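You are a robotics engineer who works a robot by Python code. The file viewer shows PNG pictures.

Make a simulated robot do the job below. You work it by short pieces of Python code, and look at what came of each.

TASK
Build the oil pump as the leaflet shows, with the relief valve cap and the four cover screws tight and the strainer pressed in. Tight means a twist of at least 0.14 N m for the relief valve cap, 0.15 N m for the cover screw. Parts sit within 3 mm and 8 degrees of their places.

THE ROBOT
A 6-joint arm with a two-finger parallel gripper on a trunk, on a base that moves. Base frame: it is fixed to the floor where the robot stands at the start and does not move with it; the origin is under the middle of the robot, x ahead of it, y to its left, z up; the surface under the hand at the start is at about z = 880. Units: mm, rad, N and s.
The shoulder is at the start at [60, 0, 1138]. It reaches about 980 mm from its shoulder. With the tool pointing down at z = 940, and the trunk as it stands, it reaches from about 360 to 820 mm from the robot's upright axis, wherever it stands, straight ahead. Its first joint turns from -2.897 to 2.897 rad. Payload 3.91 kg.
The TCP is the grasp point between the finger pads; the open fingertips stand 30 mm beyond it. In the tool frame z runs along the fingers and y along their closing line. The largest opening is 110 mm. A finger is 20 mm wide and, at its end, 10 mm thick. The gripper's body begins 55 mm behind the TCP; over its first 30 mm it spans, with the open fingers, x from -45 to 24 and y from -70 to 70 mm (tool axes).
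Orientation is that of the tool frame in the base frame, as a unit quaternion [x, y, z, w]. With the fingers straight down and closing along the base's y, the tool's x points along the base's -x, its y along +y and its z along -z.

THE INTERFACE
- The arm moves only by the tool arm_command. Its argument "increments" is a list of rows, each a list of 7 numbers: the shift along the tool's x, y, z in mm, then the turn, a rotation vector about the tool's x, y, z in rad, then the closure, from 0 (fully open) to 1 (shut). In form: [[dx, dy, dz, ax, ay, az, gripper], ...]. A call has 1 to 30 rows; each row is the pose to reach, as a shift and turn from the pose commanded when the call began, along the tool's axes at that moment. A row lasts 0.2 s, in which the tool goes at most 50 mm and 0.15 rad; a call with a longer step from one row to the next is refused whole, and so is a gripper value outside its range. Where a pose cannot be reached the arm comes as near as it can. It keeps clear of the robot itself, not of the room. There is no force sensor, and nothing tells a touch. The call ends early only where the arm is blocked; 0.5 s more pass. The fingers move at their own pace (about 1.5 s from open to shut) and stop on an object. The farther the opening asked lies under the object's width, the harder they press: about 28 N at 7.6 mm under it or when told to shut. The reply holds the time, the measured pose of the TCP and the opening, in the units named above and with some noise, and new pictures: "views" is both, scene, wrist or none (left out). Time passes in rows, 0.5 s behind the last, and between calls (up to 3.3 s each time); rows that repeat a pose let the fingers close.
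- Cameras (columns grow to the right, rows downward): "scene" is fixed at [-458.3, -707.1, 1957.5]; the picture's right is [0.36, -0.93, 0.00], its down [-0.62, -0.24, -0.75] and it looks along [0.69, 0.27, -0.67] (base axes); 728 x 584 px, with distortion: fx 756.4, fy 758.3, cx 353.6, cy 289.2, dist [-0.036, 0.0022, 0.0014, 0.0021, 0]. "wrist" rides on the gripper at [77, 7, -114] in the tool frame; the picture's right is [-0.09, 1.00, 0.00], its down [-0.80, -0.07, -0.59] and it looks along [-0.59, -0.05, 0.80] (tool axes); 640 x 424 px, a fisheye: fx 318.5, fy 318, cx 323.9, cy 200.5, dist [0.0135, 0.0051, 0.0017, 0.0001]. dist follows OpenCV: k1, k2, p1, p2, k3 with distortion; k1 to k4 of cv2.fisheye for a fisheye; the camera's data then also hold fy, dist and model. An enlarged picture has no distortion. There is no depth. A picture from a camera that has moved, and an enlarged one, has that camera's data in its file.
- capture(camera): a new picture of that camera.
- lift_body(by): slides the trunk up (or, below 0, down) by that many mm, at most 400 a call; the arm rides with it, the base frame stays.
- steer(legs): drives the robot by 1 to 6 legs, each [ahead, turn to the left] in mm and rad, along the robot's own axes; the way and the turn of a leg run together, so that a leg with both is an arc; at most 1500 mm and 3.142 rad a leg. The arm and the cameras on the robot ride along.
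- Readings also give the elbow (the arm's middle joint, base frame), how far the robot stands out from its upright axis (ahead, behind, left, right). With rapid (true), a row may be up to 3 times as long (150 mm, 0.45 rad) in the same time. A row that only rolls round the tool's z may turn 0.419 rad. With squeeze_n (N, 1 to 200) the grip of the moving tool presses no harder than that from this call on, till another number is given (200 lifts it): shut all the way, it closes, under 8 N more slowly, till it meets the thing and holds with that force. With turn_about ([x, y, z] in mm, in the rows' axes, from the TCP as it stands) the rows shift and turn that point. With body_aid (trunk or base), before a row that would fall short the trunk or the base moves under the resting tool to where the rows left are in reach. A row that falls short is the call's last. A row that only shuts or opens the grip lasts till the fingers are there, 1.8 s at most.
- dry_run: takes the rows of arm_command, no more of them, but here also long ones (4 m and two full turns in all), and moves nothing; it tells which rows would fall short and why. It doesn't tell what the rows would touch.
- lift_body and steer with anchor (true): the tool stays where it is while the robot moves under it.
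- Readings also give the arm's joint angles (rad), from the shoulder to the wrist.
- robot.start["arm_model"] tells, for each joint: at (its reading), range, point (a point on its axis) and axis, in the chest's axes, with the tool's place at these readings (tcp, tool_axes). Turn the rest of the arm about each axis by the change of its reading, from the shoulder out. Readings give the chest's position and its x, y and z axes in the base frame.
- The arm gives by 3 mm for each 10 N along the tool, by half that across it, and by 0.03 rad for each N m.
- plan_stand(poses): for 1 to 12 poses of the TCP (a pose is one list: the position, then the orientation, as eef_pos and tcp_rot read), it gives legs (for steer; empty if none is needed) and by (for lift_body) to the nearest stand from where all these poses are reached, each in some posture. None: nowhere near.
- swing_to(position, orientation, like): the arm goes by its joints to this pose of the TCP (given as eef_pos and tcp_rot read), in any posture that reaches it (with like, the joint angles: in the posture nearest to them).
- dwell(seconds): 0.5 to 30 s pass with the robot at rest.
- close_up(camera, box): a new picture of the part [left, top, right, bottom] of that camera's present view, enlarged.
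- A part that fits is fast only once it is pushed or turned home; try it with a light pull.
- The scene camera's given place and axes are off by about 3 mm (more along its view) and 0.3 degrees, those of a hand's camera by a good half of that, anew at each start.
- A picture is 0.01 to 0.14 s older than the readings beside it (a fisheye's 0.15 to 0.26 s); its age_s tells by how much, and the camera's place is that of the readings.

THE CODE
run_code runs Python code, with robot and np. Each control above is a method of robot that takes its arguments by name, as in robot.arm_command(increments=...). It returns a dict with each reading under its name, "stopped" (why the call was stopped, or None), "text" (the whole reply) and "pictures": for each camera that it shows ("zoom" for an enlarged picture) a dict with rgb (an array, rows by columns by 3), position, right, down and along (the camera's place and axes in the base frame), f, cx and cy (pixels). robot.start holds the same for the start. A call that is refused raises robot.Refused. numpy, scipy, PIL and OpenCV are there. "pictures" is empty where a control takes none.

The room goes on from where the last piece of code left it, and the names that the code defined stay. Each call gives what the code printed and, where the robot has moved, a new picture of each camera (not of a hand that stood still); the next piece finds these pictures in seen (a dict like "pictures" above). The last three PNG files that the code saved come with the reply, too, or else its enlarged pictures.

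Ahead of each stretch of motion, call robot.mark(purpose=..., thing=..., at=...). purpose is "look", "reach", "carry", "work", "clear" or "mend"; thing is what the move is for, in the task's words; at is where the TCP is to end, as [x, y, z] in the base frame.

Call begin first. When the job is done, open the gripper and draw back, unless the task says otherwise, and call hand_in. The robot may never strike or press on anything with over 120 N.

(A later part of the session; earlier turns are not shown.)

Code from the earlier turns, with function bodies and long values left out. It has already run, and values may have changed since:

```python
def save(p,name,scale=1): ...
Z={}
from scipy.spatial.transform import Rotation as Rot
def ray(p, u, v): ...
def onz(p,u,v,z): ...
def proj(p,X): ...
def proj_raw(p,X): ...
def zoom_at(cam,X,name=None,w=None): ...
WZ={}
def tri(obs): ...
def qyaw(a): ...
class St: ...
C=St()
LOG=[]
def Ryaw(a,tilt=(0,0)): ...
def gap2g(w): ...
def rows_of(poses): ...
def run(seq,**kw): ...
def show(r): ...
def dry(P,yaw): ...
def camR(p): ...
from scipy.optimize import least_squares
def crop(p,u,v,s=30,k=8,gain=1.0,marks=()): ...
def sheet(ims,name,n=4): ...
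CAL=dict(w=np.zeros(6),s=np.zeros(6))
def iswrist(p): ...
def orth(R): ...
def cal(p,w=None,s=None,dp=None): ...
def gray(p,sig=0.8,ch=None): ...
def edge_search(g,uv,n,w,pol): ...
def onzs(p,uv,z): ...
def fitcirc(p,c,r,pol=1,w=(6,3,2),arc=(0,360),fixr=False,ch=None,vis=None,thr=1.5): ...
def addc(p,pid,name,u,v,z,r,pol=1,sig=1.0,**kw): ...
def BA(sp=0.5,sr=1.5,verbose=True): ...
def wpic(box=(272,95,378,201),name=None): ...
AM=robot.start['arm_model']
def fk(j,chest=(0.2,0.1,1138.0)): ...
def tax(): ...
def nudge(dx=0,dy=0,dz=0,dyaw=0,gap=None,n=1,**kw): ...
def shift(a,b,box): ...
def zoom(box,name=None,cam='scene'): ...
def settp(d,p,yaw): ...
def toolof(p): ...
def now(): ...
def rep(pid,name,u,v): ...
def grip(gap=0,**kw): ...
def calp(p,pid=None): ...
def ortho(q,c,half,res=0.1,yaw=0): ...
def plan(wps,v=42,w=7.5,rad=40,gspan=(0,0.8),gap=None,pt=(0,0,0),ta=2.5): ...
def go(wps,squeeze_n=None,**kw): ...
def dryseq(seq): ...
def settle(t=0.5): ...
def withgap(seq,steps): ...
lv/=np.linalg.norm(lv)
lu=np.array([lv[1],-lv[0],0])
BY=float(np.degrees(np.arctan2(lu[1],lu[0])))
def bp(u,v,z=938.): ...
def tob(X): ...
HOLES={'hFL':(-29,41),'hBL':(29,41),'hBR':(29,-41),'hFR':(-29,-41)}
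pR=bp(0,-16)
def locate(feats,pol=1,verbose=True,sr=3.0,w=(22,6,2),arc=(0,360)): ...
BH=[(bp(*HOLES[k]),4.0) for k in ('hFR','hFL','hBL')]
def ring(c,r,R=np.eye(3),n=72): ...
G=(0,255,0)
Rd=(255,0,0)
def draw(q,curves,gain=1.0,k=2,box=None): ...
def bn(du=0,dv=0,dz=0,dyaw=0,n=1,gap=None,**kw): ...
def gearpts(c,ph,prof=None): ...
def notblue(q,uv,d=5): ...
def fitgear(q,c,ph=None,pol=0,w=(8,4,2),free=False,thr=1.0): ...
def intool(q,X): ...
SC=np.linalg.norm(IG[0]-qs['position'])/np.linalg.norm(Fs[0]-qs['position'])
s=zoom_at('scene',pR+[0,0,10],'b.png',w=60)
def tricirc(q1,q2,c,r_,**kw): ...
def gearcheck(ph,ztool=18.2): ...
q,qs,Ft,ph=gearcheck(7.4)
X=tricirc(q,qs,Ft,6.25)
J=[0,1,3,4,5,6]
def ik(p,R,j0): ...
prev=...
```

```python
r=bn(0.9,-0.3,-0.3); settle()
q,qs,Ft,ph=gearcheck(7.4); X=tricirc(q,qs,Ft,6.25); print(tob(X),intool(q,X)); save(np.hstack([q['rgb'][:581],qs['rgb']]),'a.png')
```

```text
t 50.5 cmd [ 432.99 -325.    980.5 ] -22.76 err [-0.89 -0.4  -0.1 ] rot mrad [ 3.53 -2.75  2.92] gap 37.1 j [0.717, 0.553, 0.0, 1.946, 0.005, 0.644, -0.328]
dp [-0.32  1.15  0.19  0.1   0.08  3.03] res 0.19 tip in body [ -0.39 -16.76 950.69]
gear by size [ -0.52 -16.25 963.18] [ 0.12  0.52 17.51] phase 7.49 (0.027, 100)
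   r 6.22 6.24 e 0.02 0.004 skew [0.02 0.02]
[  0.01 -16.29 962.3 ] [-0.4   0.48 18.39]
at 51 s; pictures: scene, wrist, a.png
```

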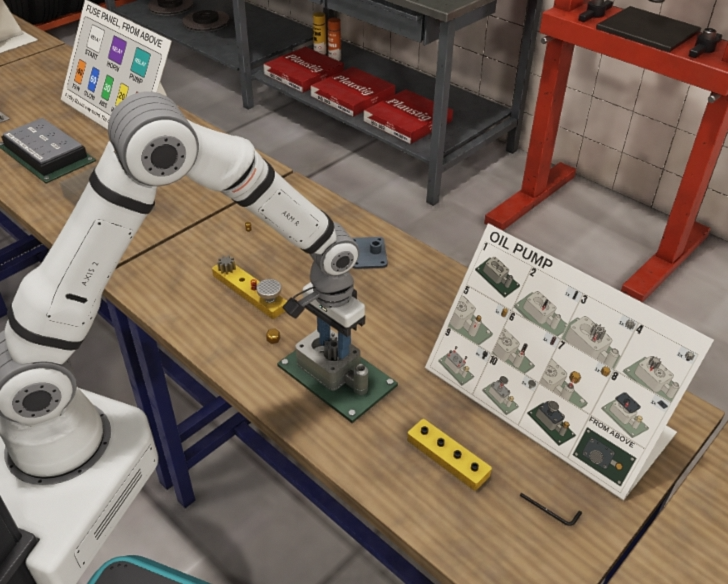

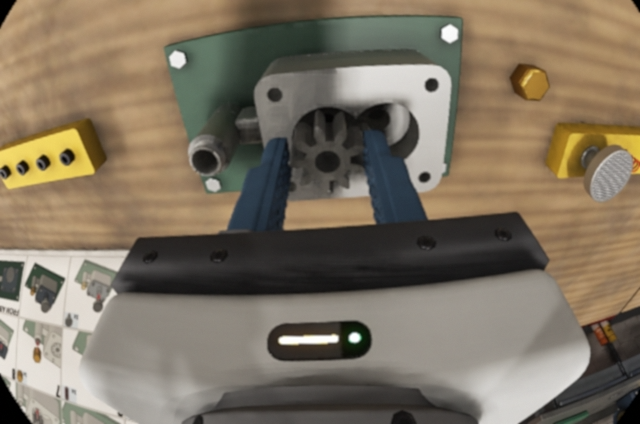

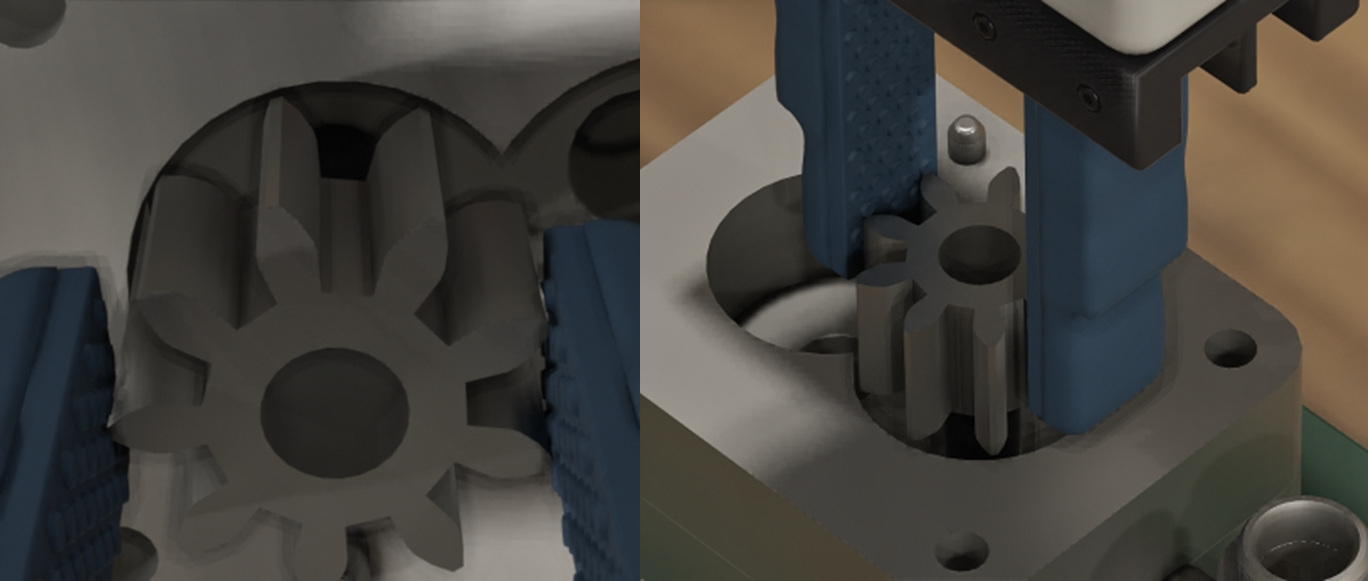

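```python
r=bn(0.05,0.15,-4,n=4); settle()
q,qs,Ft,ph=gearcheck(7.4); X=tricirc(q,qs,Ft,6.25); print(tob(X),intool(q,X)); save(np.hstack([q['rgb'][:581],qs['rgb']]),'a.png')
```

```text
t 52.3 cmd [ 433.1  -324.88  976.5 ] -22.76 err [-0.3   0.88  0.7 ] rot mrad [ 3.53 -2.75  2.92] gap 37.1 j [0.717, 0.562, 0.0, 1.946, 0.005, 0.634, -0.328]
dp [-0.01  1.1  -0.38  0.38  0.55  2.75] res 0.24 tip in body [ -0.05 -16.53 946.12]
gear by size [ -0.22 -16.01 958.68] [ 0.17  0.52 17.44] phase 7.48 (0.026, 113)
   r 6.22 6.24 e 0.02 0.004 skew [0. 0.]
[  0.31 -16.05 957.77] [-0.35  0.48 18.35]
at 53 s; pictures: scene, wrist, a.png
```

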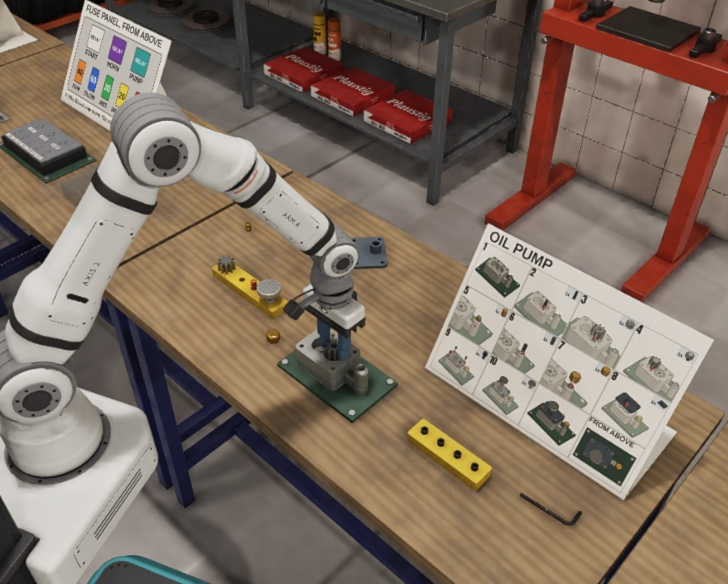

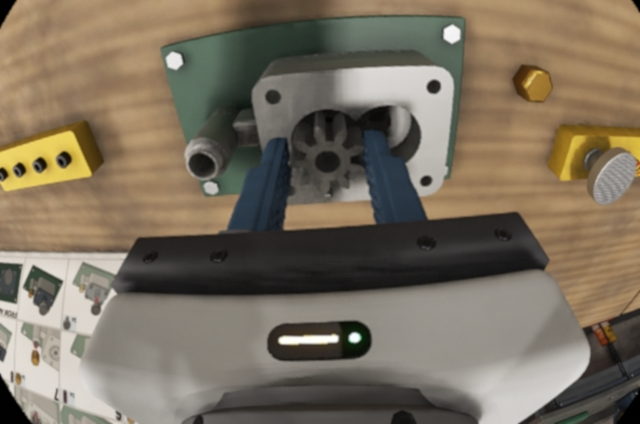

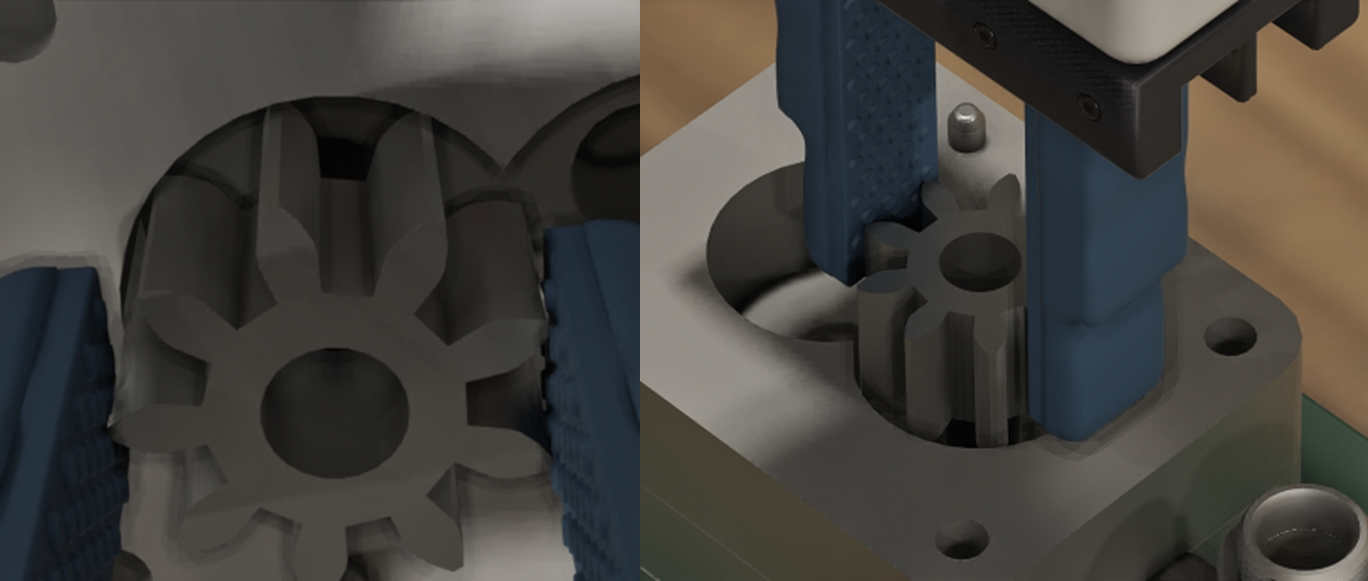

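```python
r=bn(-0.1,0,-7,n=3)
robot.mark(purpose='clear',thing='idler gear',at=[float(x) for x in C.p])
r=grip(54); settle()
t,R=locate(BH,verbose=False); p=wpic((272,90,378,196)); q=cal(p,dp=C.dp)
F=fitgear(q,pR,7.4,w=(12,6,3,2),free=True); Ft=q['position']+(F[0]-q['position'])*SC; print(tob(Ft),F[1:])
s=zoom_at('scene',pR,None,w=60); save(np.hstack([draw(q,[(gearpts(*F[:2])[0],G)],1.5,1)[:581],s['rgb']]),'a.png')
```

```text
t 53.9 cmd [ 433.   -324.84  969.5 ] -22.76 err [ 1.1   0.14 -1.8 ] rot mrad [ 1.96 -0.39  2.92] gap 37.1 j [0.716, 0.576, 0.0, 1.948, 0.003, 0.618, -0.325]
t 54.7 cmd [ 433.   -324.84  969.5 ] -22.76 err [ 1.4   0.14 -1.8 ] rot mrad [ 1.96 -0.39  2.92] gap 54.0 j [0.716, 0.576, 0.0, 1.948, 0.003, 0.618, -0.325]
numpy/_core/fromnumeric.py:3860: RuntimeWarning: Mean of empty slice.
  return _methods._mean(a, axis=axis, dtype=dtype,
numpy/_core/_methods.py:144: RuntimeWarning: invalid value encountered in scalar divide
  ret = ret.dtype.type(ret / rcount)
   [ 20435.83 -31130.2       0.  ] 37241.59 nan 0 BAD
dp [ 0.68  1.72 -0.93 -0.82  0.23  3.07] res 0.11 tip in body [  0.27 -15.72 938.57]
[ -0.51 -15.11 938.48] (np.float64(6.628225787817933), np.float64(-0.04), 0.025, 125)
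at 55 s; pictures: scene, wrist, a.png
```

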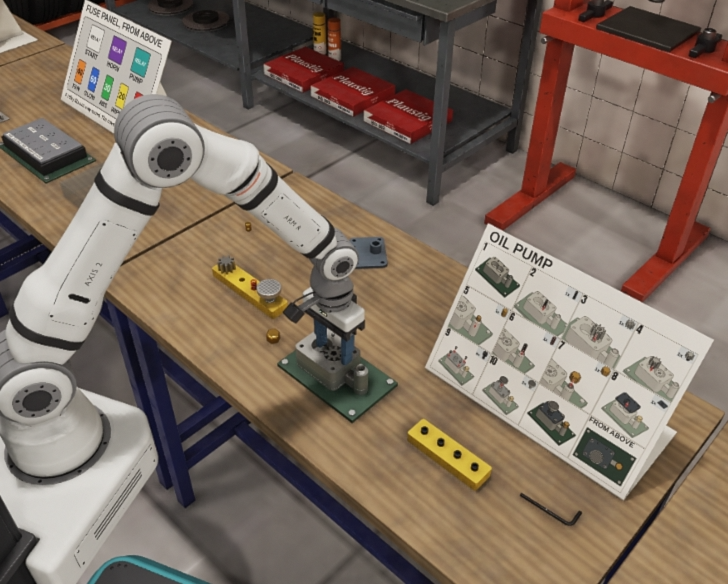

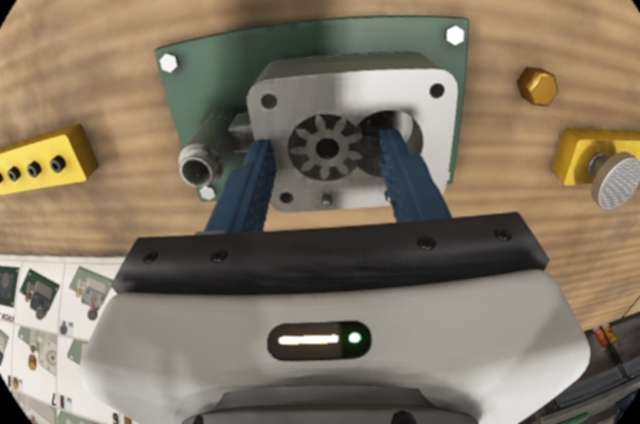

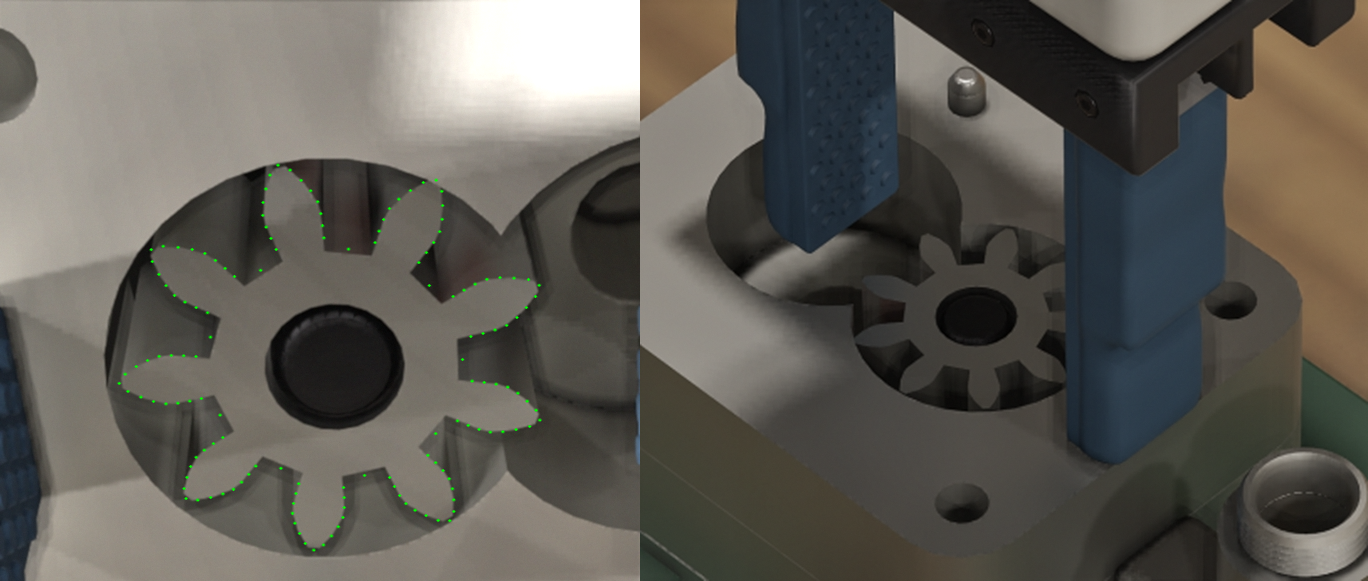

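```python
SC*=1.0063; IPH=F[1]
dg=np.array([612.1,0.45,925.7]); yg=7.25-30; ey=Ryaw(yg).as_matrix()[:,1]; g0=dg-0.45*ey
robot.mark(purpose='reach',thing='drive gear',at=[float(g0[0]),float(g0[1]),945])
p0=C.p.copy()
seq=plan([(p0[0],p0[1],1005,C.yaw),(g0[0],g0[1],1005,yg),(g0[0],g0[1],945,yg)],rad=30,v=42)
r=run(seq); settle()
p=wpic(); q=cal(p); F=fitgear(q,dg,7.25,w=(16,8,3,2),free=True); Ft=q['position']+(F[0]-q['position'])*SC; print(F,intool(q,Ft))
save(draw(q,[(gearpts(*F[:2])[0],G)],1.3,1),'a.png')
```

```text
t 58.5 cmd [611.93   0.04 945.  ] -22.75 err [-1.13  1.16 -0.2 ] rot mrad [ 1.96 -0.39  2.66] gap 54.1 j [-0.002, 0.716, 0.0, 1.754, 0.003, 0.672, 0.391]
(array([611.86,  -0.43, 928.49]), np.float64(7.069392539746836), np.float64(-0.04), 0.024, 116) [-1.87 -0.61 19.55]
at 59 s; pictures: scene, wrist, a.png
```

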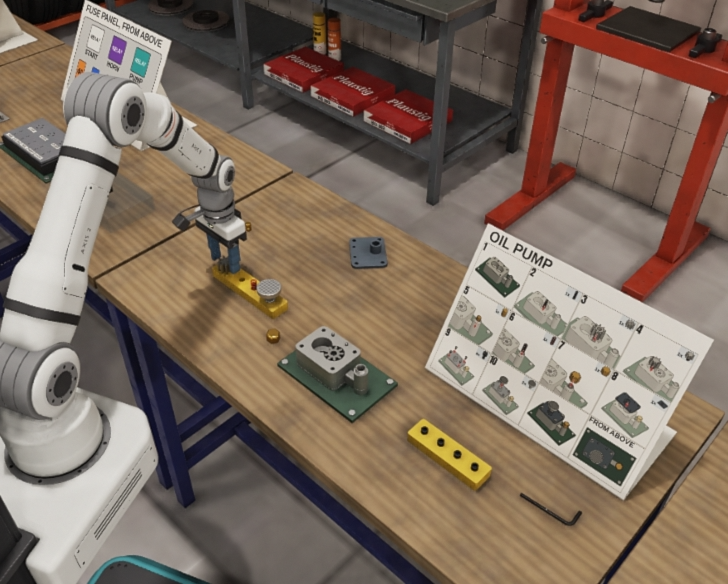

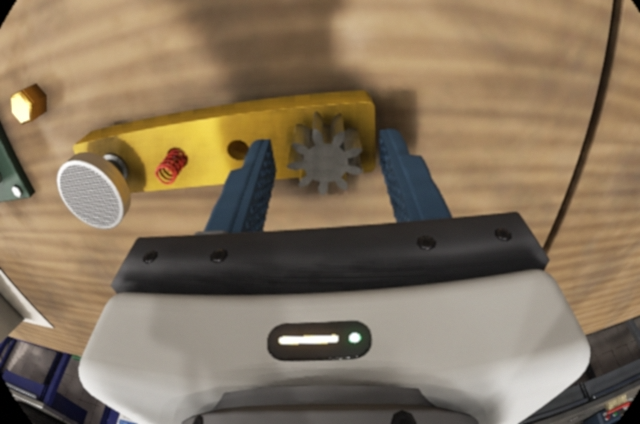

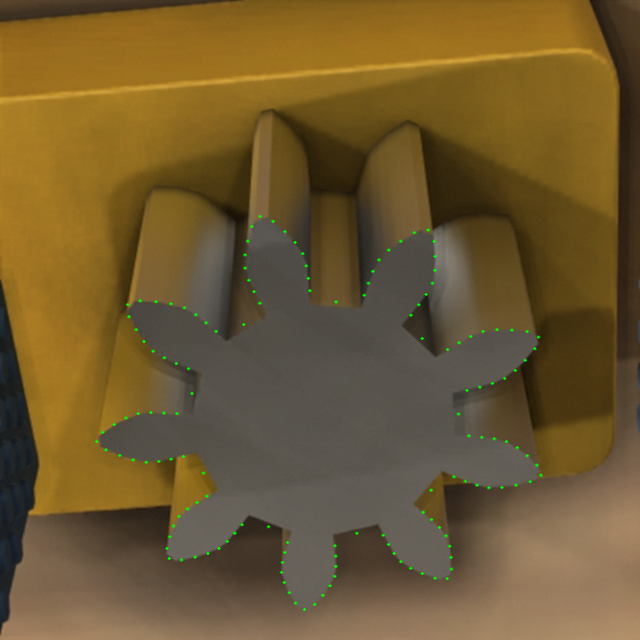

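```python
def centre_grip(dx,dy,dz=0,dyaw=0,F=15):
    ex,ey=tax(); p=C.p+ex*dx+ey*dy+np.array([0,0,dz])
    return run([(p,C.yaw+dyaw,C.g,C.tilt),(p,C.yaw+dyaw,1.0,C.tilt)],squeeze_n=F)
r=centre_grip(-1.5,-1.0,-1.0)
assert 34<r['finger_gap']<39
pL=bp(0,16); tg=bp(0,16-0.48)
robot.mark(purpose='carry',thing='drive gear',at=[float(pL[0]),float(pL[1]),969])
p0=C.p.copy()
seq=plan([(p0[0],p0[1],1025,C.yaw),(tg[0],tg[1],1028,BY-0.4),(tg[0],tg[1],984,BY-0.4)],rad=28,v=32)
r=run(seq); print(settle()['finger_gap'])
BH4=[(bp(*HOLES[k]),4.0) for k in ('hFR','hFL','hBR','hBL')]
t,R=locate(BH4)
p=wpic((272,95,378,201)); q=cal(p,dp=C.dp)
F=fitgear(q,t+R@np.array([0,0.48,18.5]),7,w=(12,6,3,2),free=True); Ft=q['position']+(F[0]-q['position'])*SC; print(tob(Ft),intool(q,Ft),F[1:])
s=zoom_at('scene',pL+[0,0,10],None,w=60); qs=cal(s); Fs=fitgear(qs,Ft,F[1],w=(6,3,2)); print(tob(Fs[0]),Fs[1:])
X,res=tri([(q,*proj(q,F[0])),(qs,*proj(qs,Fs[0]))]); print(tob(X),res)
save(np.hstack([draw(q,[(gearpts(*F[:2])[0],G)],1.5,1)[:581],draw(qs,[(gearpts(*Fs[:2])[0],G)],1.5,1)]),'a.png')
```

```text
t 61.1 cmd [612.92  -1.47 944.  ] -22.75 err [-0.02  0.47  0.  ] rot mrad [2.35 1.57 2.66] gap 37.2 j [0.003, 0.717, 0.0, 1.749, 0.003, 0.675, 0.387]
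t 64.8 cmd [ 445.52 -294.23  984.  ] -23.16 err [-0.62 -0.07  0.2 ] rot mrad [-2.76 -3.52  1.67] gap 37.2 j [0.654, 0.525, 0.0, 1.983, -0.002, 0.63, -0.251]
37.2
   [1.13 0.54 0.  ] 4.01 0.022 90 
   [1.32 0.3  0.  ] 4.01 0.022 90 
   [0.82 0.49 0.  ] 4.02 0.013 44 
   [0.41 2.17 0.  ] 6.09 0.04 16 BAD
dp [-1.46  0.36  0.55 -1.81 -1.29  1.97] res 0.22 tip in body [ -1.43  15.25 954.55]
[ -1.6   15.75 966.18] [ 0.15  0.49 18.36] (np.float64(6.899902107552542), np.float64(-0.05), 0.024, 94)
[ -1.51  16.05 966.18] (np.float64(6.914278281561398), np.float64(0.01), 0.063, 76)
[ -1.79  15.77 966.55] [0.02 0.02]
at 65 s; pictures: scene, wrist, a.png
```

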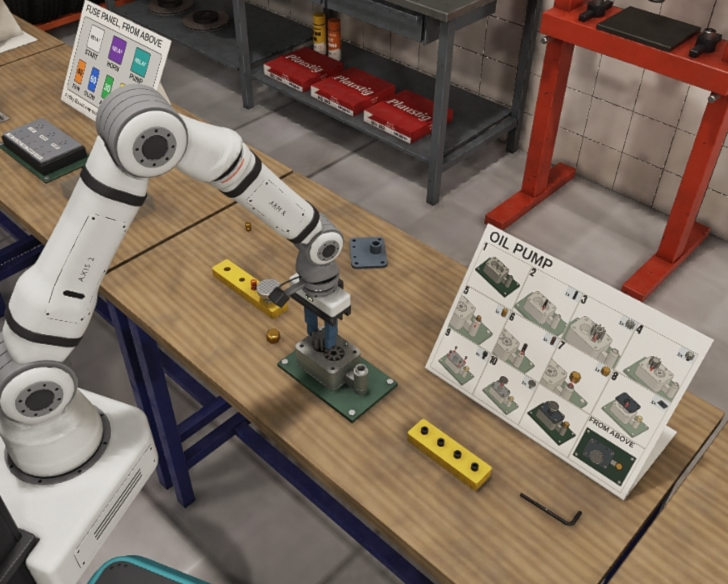

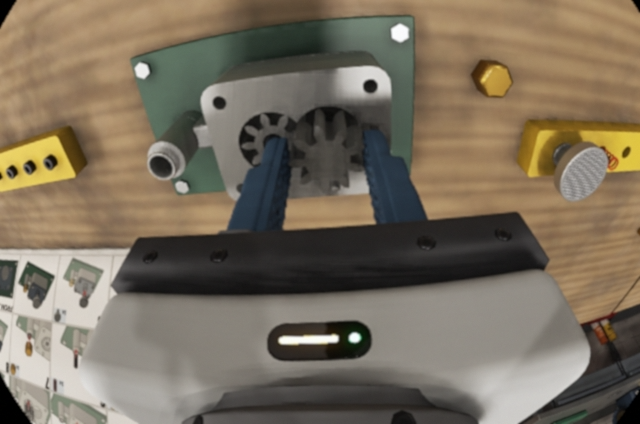

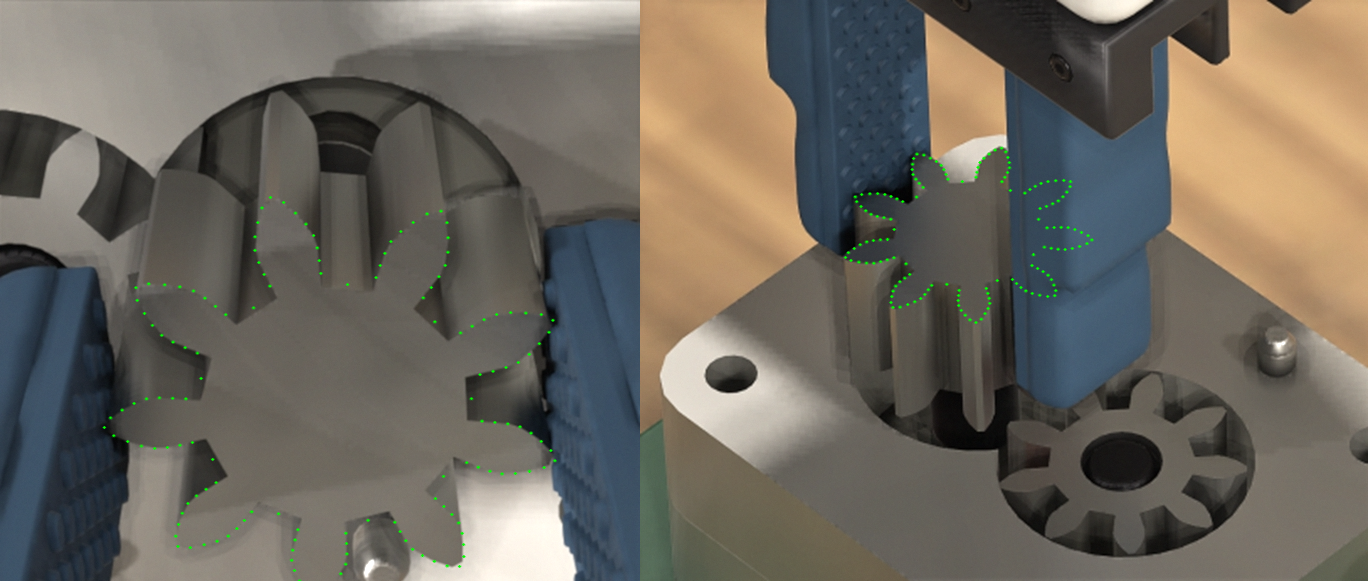

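```python
BHd=[(bp(*HOLES[k]),4.0) for k in ('hFR','hFL')]+[(bp(0,16),19.7,dict(arc=(125,200),fixr=True,w=(10,4,2)))][:0]
def dcheck():
    t,R=locate(BH4[:3],verbose=False)
    p=wpic((272,95,378,201)); q=cal(p,dp=C.dp)
    F=fitgear(q,t+R@np.array([0.15,0.48,18.3]),7.5,w=(12,6,3,2),free=True); Ft=q['position']+(F[0]-q['position'])*SC; print('size',tob(Ft),intool(q,Ft),F[1:])
    s=zoom_at('scene',pL+[0,0,10],None,w=60); qs=cal(s); Fs=fitgear(qs,Ft,F[1],w=(6,3,2))
    X,res=tri([(q,*proj(q,F[0])),(qs,*proj(qs,Fs[0]))]); print('tri',tob(X),res)
    save(np.hstack([draw(q,[],1.5,1)[:581],draw(qs,[],1.5,1)]),'a.png')
r=bn(1.6,0.25,-3.5,0.9,n=2); settle(); dcheck()
```

```text
t 66.0 cmd [ 447.1  -294.62  980.5 ] -22.26 err [-1.2  -0.88  0.1 ] rot mrad [-2.35 -1.58 -1.88] gap 37.2 j [0.651, 0.536, 0.0, 1.979, -0.002, 0.623, -0.26]
dp [-1.3   1.    0.22 -1.29 -1.14 -0.17] res 0.14 tip in body [  0.06  16.17 950.72]
size [ -0.12  16.66 962.34] [ 0.15  0.48 18.38] (np.float64(7.660053597104147), np.float64(-0.05), 0.029, 104)
tri [ -0.34  16.67 962.77] [0.01 0.01]
at 67 s; pictures: scene, wrist, a.png
```

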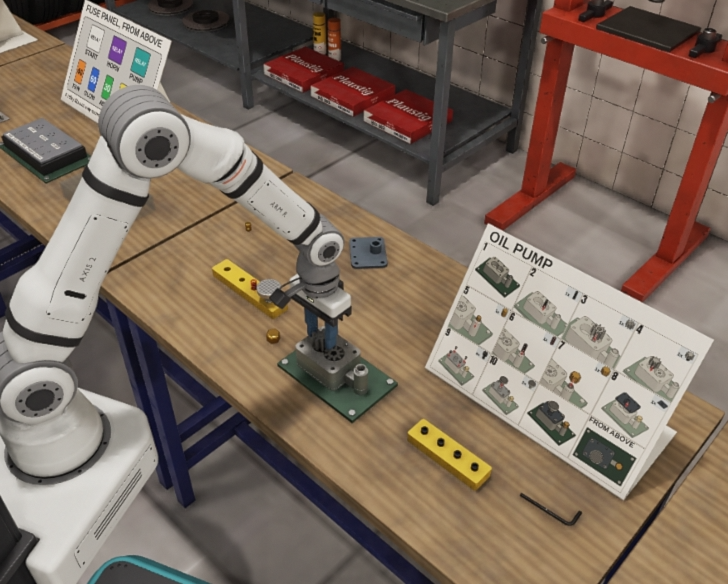

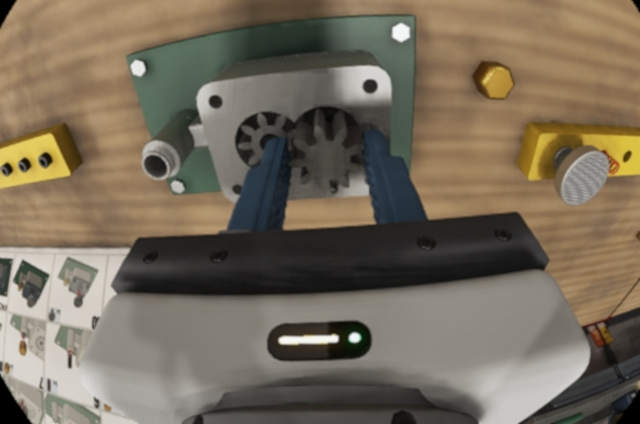

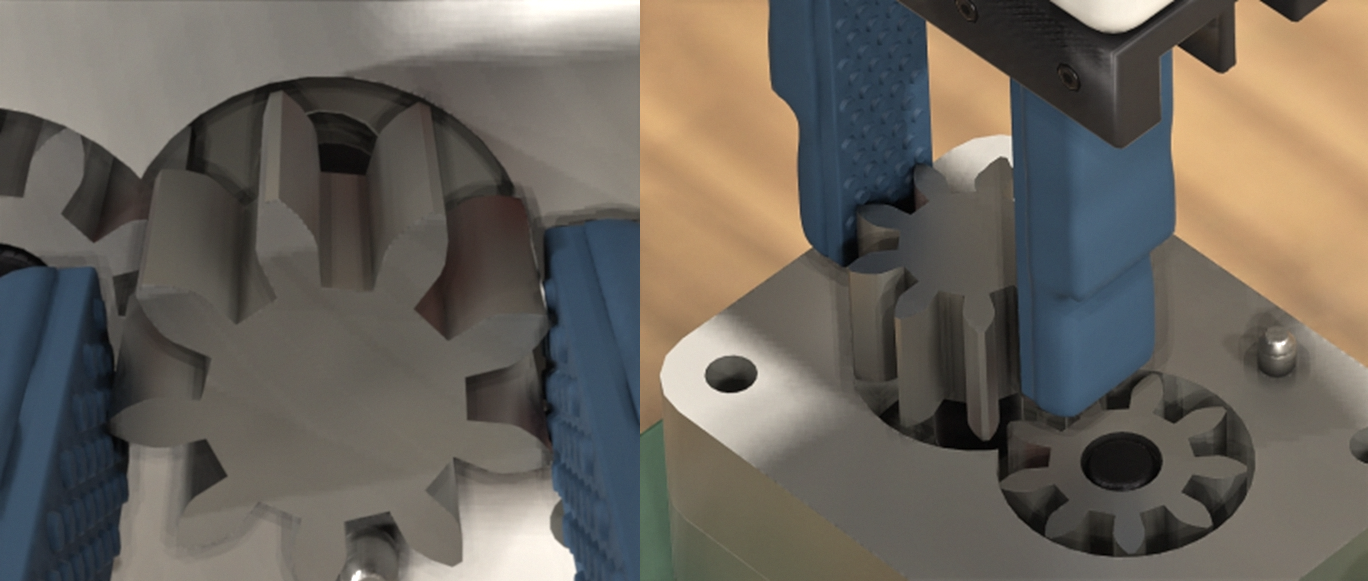

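```python
def slide_down(du,dv,zs,dyaw=0):
    d0=du*lu+dv*lv
    return run([(C.p+d0+[0,0,-z],C.yaw+dyaw,C.g,C.tilt) for z in zs])
r=slide_down(0.1,-0.6,(0,0.5,1.5,2.5,3.5)); settle(); dcheck()
```

```text
t 67.8 cmd [ 446.96 -295.21  977.  ] -22.26 err [-1.06  0.01 -0.9 ] rot mrad [-2.35 -1.58 -1.88] gap 37.2 j [0.653, 0.543, 0.0, 1.977, -0.002, 0.618, -0.264]
   [-0.02 -0.53  0.  ] 2.96 0.052 20 BAD
dp [-1.07  0.22  0.59  0.02  0.25 -0.26] res 0.02 tip in body [  0.62  14.96 947.59]
size [  0.49  15.44 959.18] [ 0.13  0.48 18.42] (np.float64(7.639965850899181), np.float64(-0.05), 0.026, 108)
tri [  0.32  15.45 959.45] [0.01 0.01]
at 68 s; pictures: scene, wrist, a.png
```

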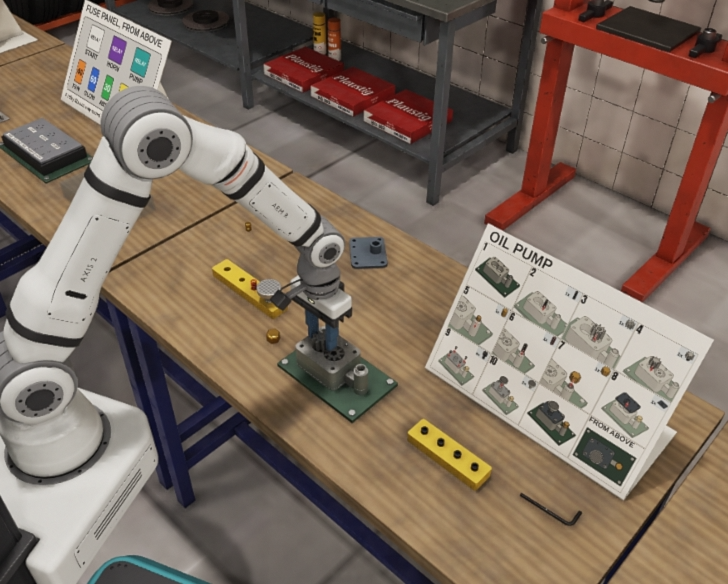

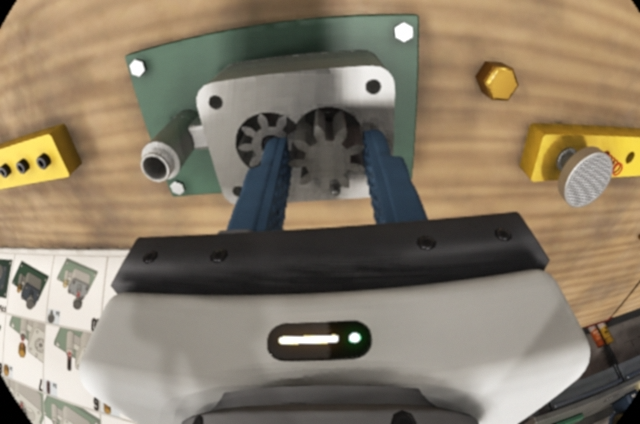

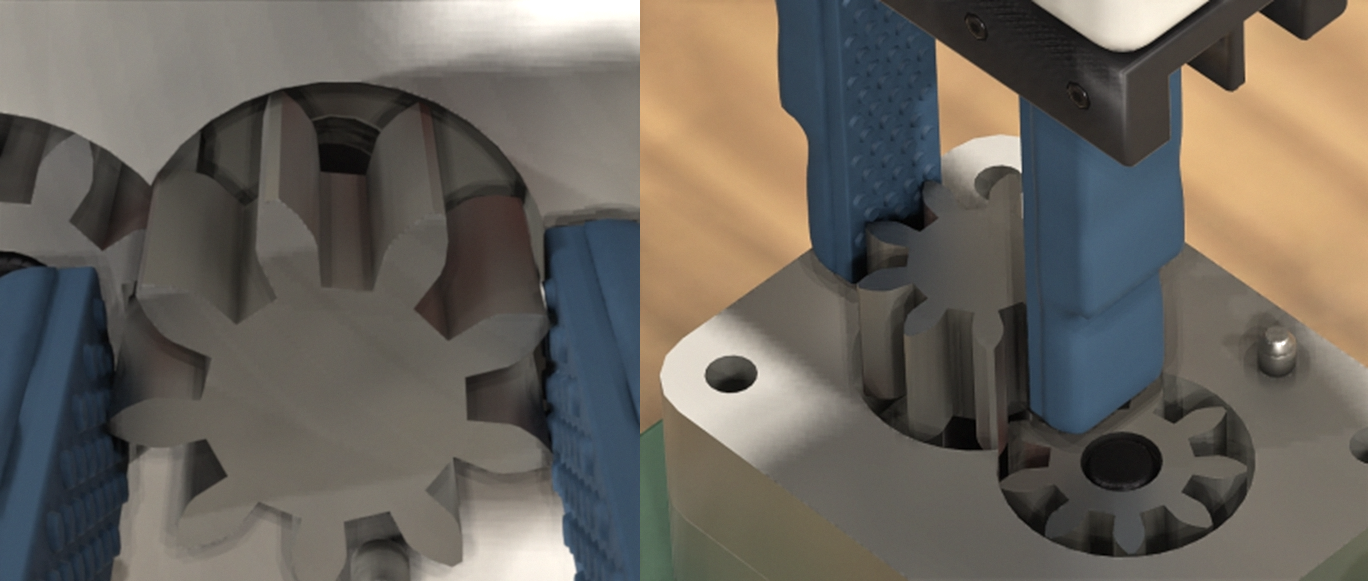

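```python
r=slide_down(-0.25,0.3,(0.7,2,3.5,5,6.7,8)); settle(); dcheck()
```

```text
t 69.8 cmd [ 446.84 -294.84  969.  ] -22.26 err [-0.14  1.04  1.1 ] rot mrad [-4.31 -1.19 -1.88] gap 37.2 j [0.651, 0.555, 0.0, 1.983, -0.003, 0.599, -0.258]
dp [-1.08  1.    1.17 -1.94 -1.66 -0.27] res 0.18 tip in body [  0.14  15.94 940.17]
size [ -0.1   16.44 951.89] [ 0.2   0.48 18.29] (np.float64(7.667764832728231), np.float64(-0.05), 0.023, 121)
tri [ -0.16  16.44 951.86] [0.07 0.07]
at 70 s; pictures: scene, wrist, a.png
```

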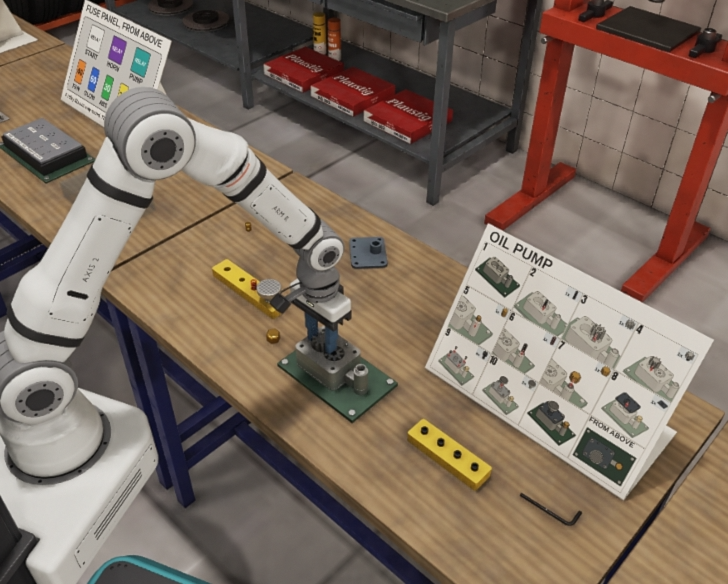

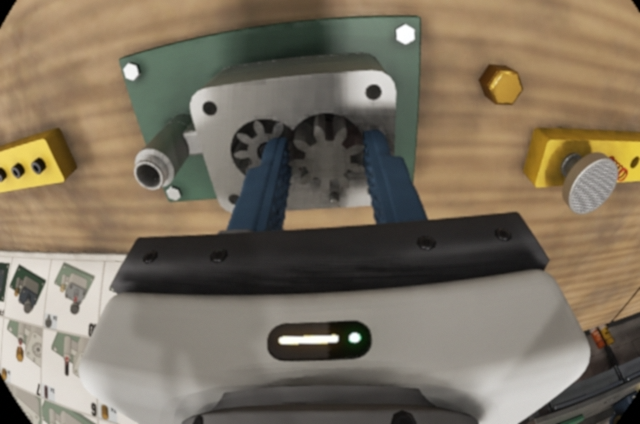

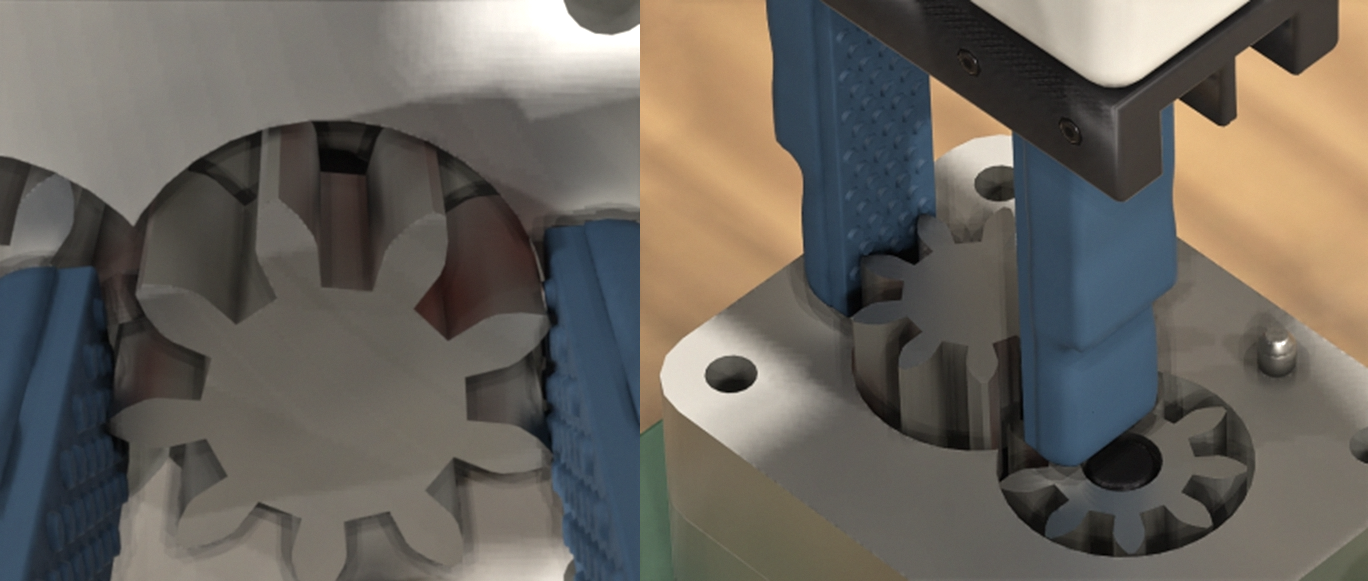

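```python
robot.mark(purpose='clear',thing='drive gear',at=[float(x) for x in C.p])
r=grip(46); settle()
t,R=locate(BH4[:3],verbose=False); p=wpic((250,90,366,206)); q=cal(p,dp=C.dp)
F=fitgear(q,pL,7.4,w=(12,6,3,2),free=True); Ft=q['position']+(F[0]-q['position'])*SC; print(tob(Ft),F[1:])
s=zoom_at('scene',pL,None,w=60); save(np.hstack([draw(q,[],1.5,1)[:581],draw(cal(s),[],1.5,1)]),'a.png')
Z['pl2']=zoom_at('scene',[776,38,890],'b.png',w=40)
```

```text
t 71.1 cmd [ 446.84 -294.84  969.  ] -22.26 err [0.06 0.84 0.8 ] rot mrad [2.35 1.58 0.08] gap 46.2 j [0.653, 0.56, 0.0, 1.976, 0.003, 0.609, -0.265]
   [19858.15 27288.16     0.  ] 33752.73 nan 0 BAD
dp [-0.87  0.9   0.82  0.47  0.06 -1.65] res 0.05 tip in body [  0.29  15.98 939.82]
[  0.22  16.15 937.49] (np.float64(5.891830105475292), np.float64(-0.04), 0.025, 129)
at 72 s; pictures: scene, wrist, a.png, b.png
```

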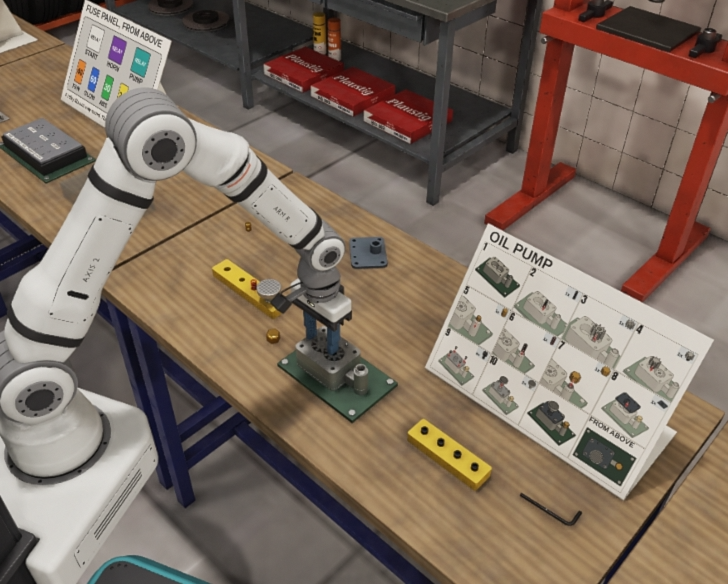

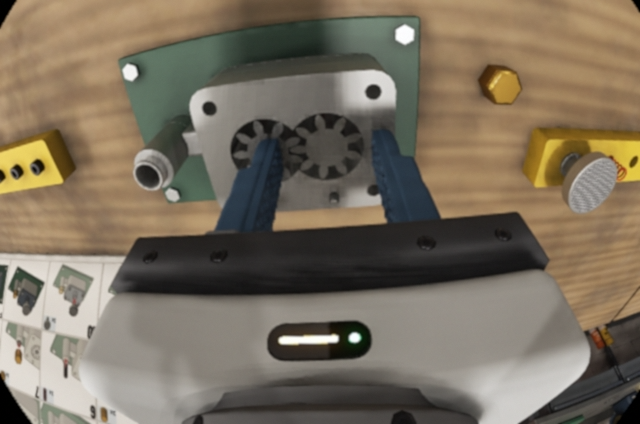

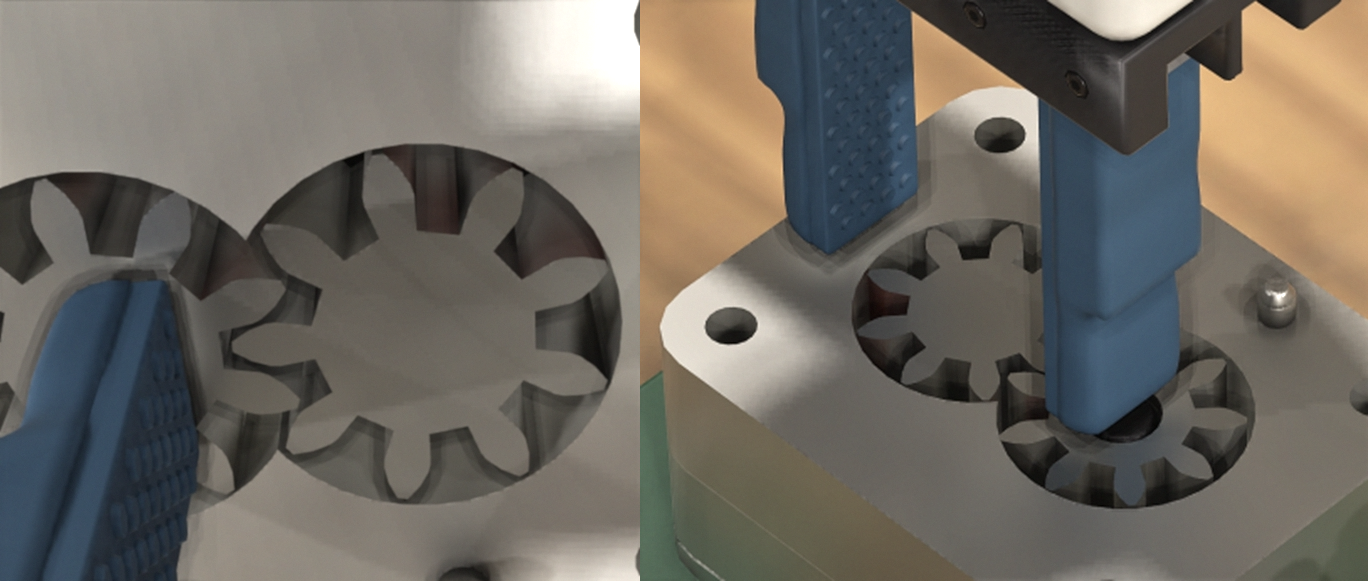

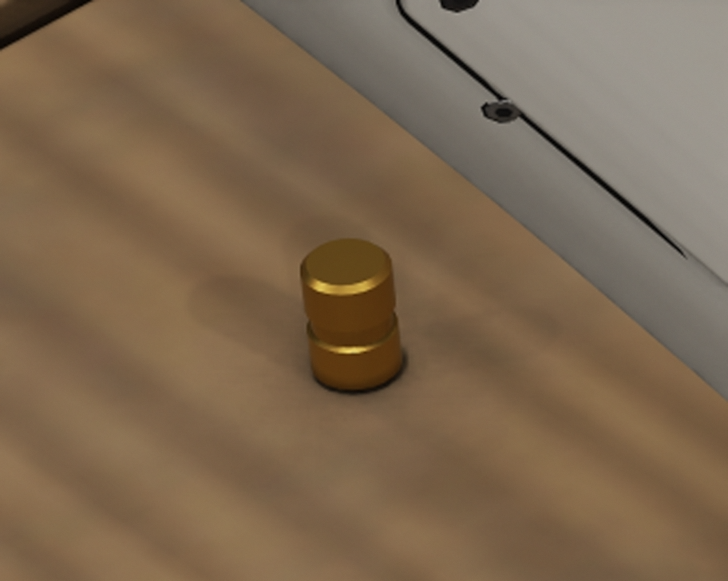

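```python
qs=cal(Z['pl2']); 
for z in (899,900,901,902):
    X=onz(qs,347,261,z); D=(X-qs['position'])@qs['along']; rr=46.5/qs['f']*D
    print(z,X,rr,[round(proj(qs,ring([X[0],X[1],zz],rr))[:,1].max(),1) for zz in (880.8,881.8)])
print(tri([(qs,347,261),(calp(WZ['pl'],0),332,503)]))
tw=zoom_at('wrist',[407.3,-385,949],None); qt=cal(tw,dp=C.dp); ts=zoom_at('scene',[407.3,-385,949],None,w=40); qts=cal(ts)
cs=[(ring(bp(0,-82.5,z),r_),col) for z,r_,col in ((949.5,6.6,G),(949.5,9,Rd))]
save(np.hstack([draw(qt,cs,1.3,2,(120,120,520,520)),draw(qts,cs,1.3,2,(160,100,560,500))]),'a.png')
print(tob([407.3,-385,949]))
```

```text
899 [779.16  36.2  899.  ] 7.059665775757774 [np.float64(384.9), np.float64(379.6)]
900 [777.99  35.5  900.  ] 7.052999530884245 [np.float64(390.2), np.float64(384.9)]
901 [776.83  34.8  901.  ] 7.046333286010715 [np.float64(395.5), np.float64(390.3)]
902 [775.66  34.1  902.  ] 7.039667041137186 [np.float64(400.8), np.float64(395.6)]
(array([778.67,  35.62, 899.99]), array([0.44, 0.44]))
[ -0.12 -82.97 949.  ]
at 72 s; pictures: a.png
```

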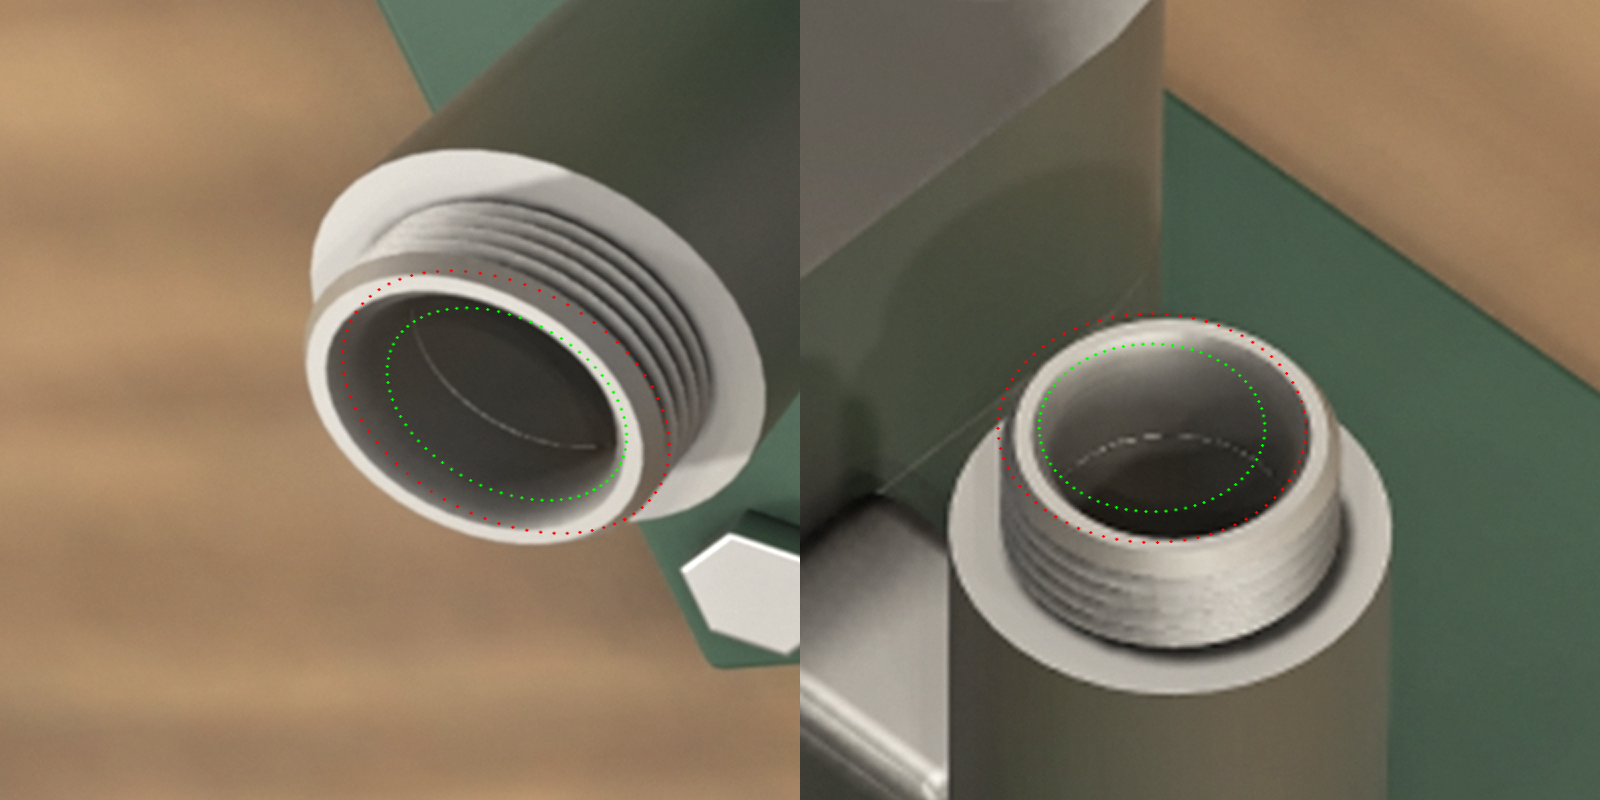

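```python
TW=tricirc(qt,qts,bp(0,-84,950),7.95,pol=1,w=(6,3,2)); print('mouth',tob(TW))
c1=fitcirc(qt,bp(0,-84,942),13,pol=-1,w=(8,4,2),arc=(60,190)); c2=fitcirc(qts,bp(0,-84,942),13,pol=-1,w=(8,4,2),arc=(100,310)); print(c1,c2,tob(tri([(qt,*proj(qt,c1[0])),(qts,*proj(qts,c2[0]))])[0]))
plg=np.array([778.1,35.5,900.0])
robot.mark(purpose='reach',thing='relief valve plunger',at=[778.1,35.5,920])
p0=C.p.copy()
seq=plan([(p0[0],p0[1],1005,C.yaw),(plg[0],plg[1],985,-12),(plg[0],plg[1],920,-12)],rad=35,v=44)
r=run(withgap(seq,{4:28})); settle()
p=wpic(name='a.png'); s=zoom_at('scene',plg,'b.png',w=40); q=cal(p); print(proj(q,plg))
```

```text
r 8.15 8.15 e 0.006 0.026 skew [0.03 0.03]
mouth [ -0.02 -84.11 950.09]
(array([ 406.99, -386.12,  942.  ]), np.float64(12.974193546626335), 0.001107218218590944, 90) (array([ 407.  , -386.05,  942.  ]), np.float64(12.987296721070031), 0.004031272616975556, 90) [ -0.01 -84.08 942.05]
t 75.1 cmd [778.1  35.5 920. ] -12.0 err [-0.5  1.  -0.8] rot mrad [-3.77  2.41  3.14] gap 28.4 j [-0.052, 1.136, 0.0, 0.944, -0.003, 1.063, 0.26]
[328.3 401.4]
at 76 s; pictures: scene, wrist, a.png, b.png
```

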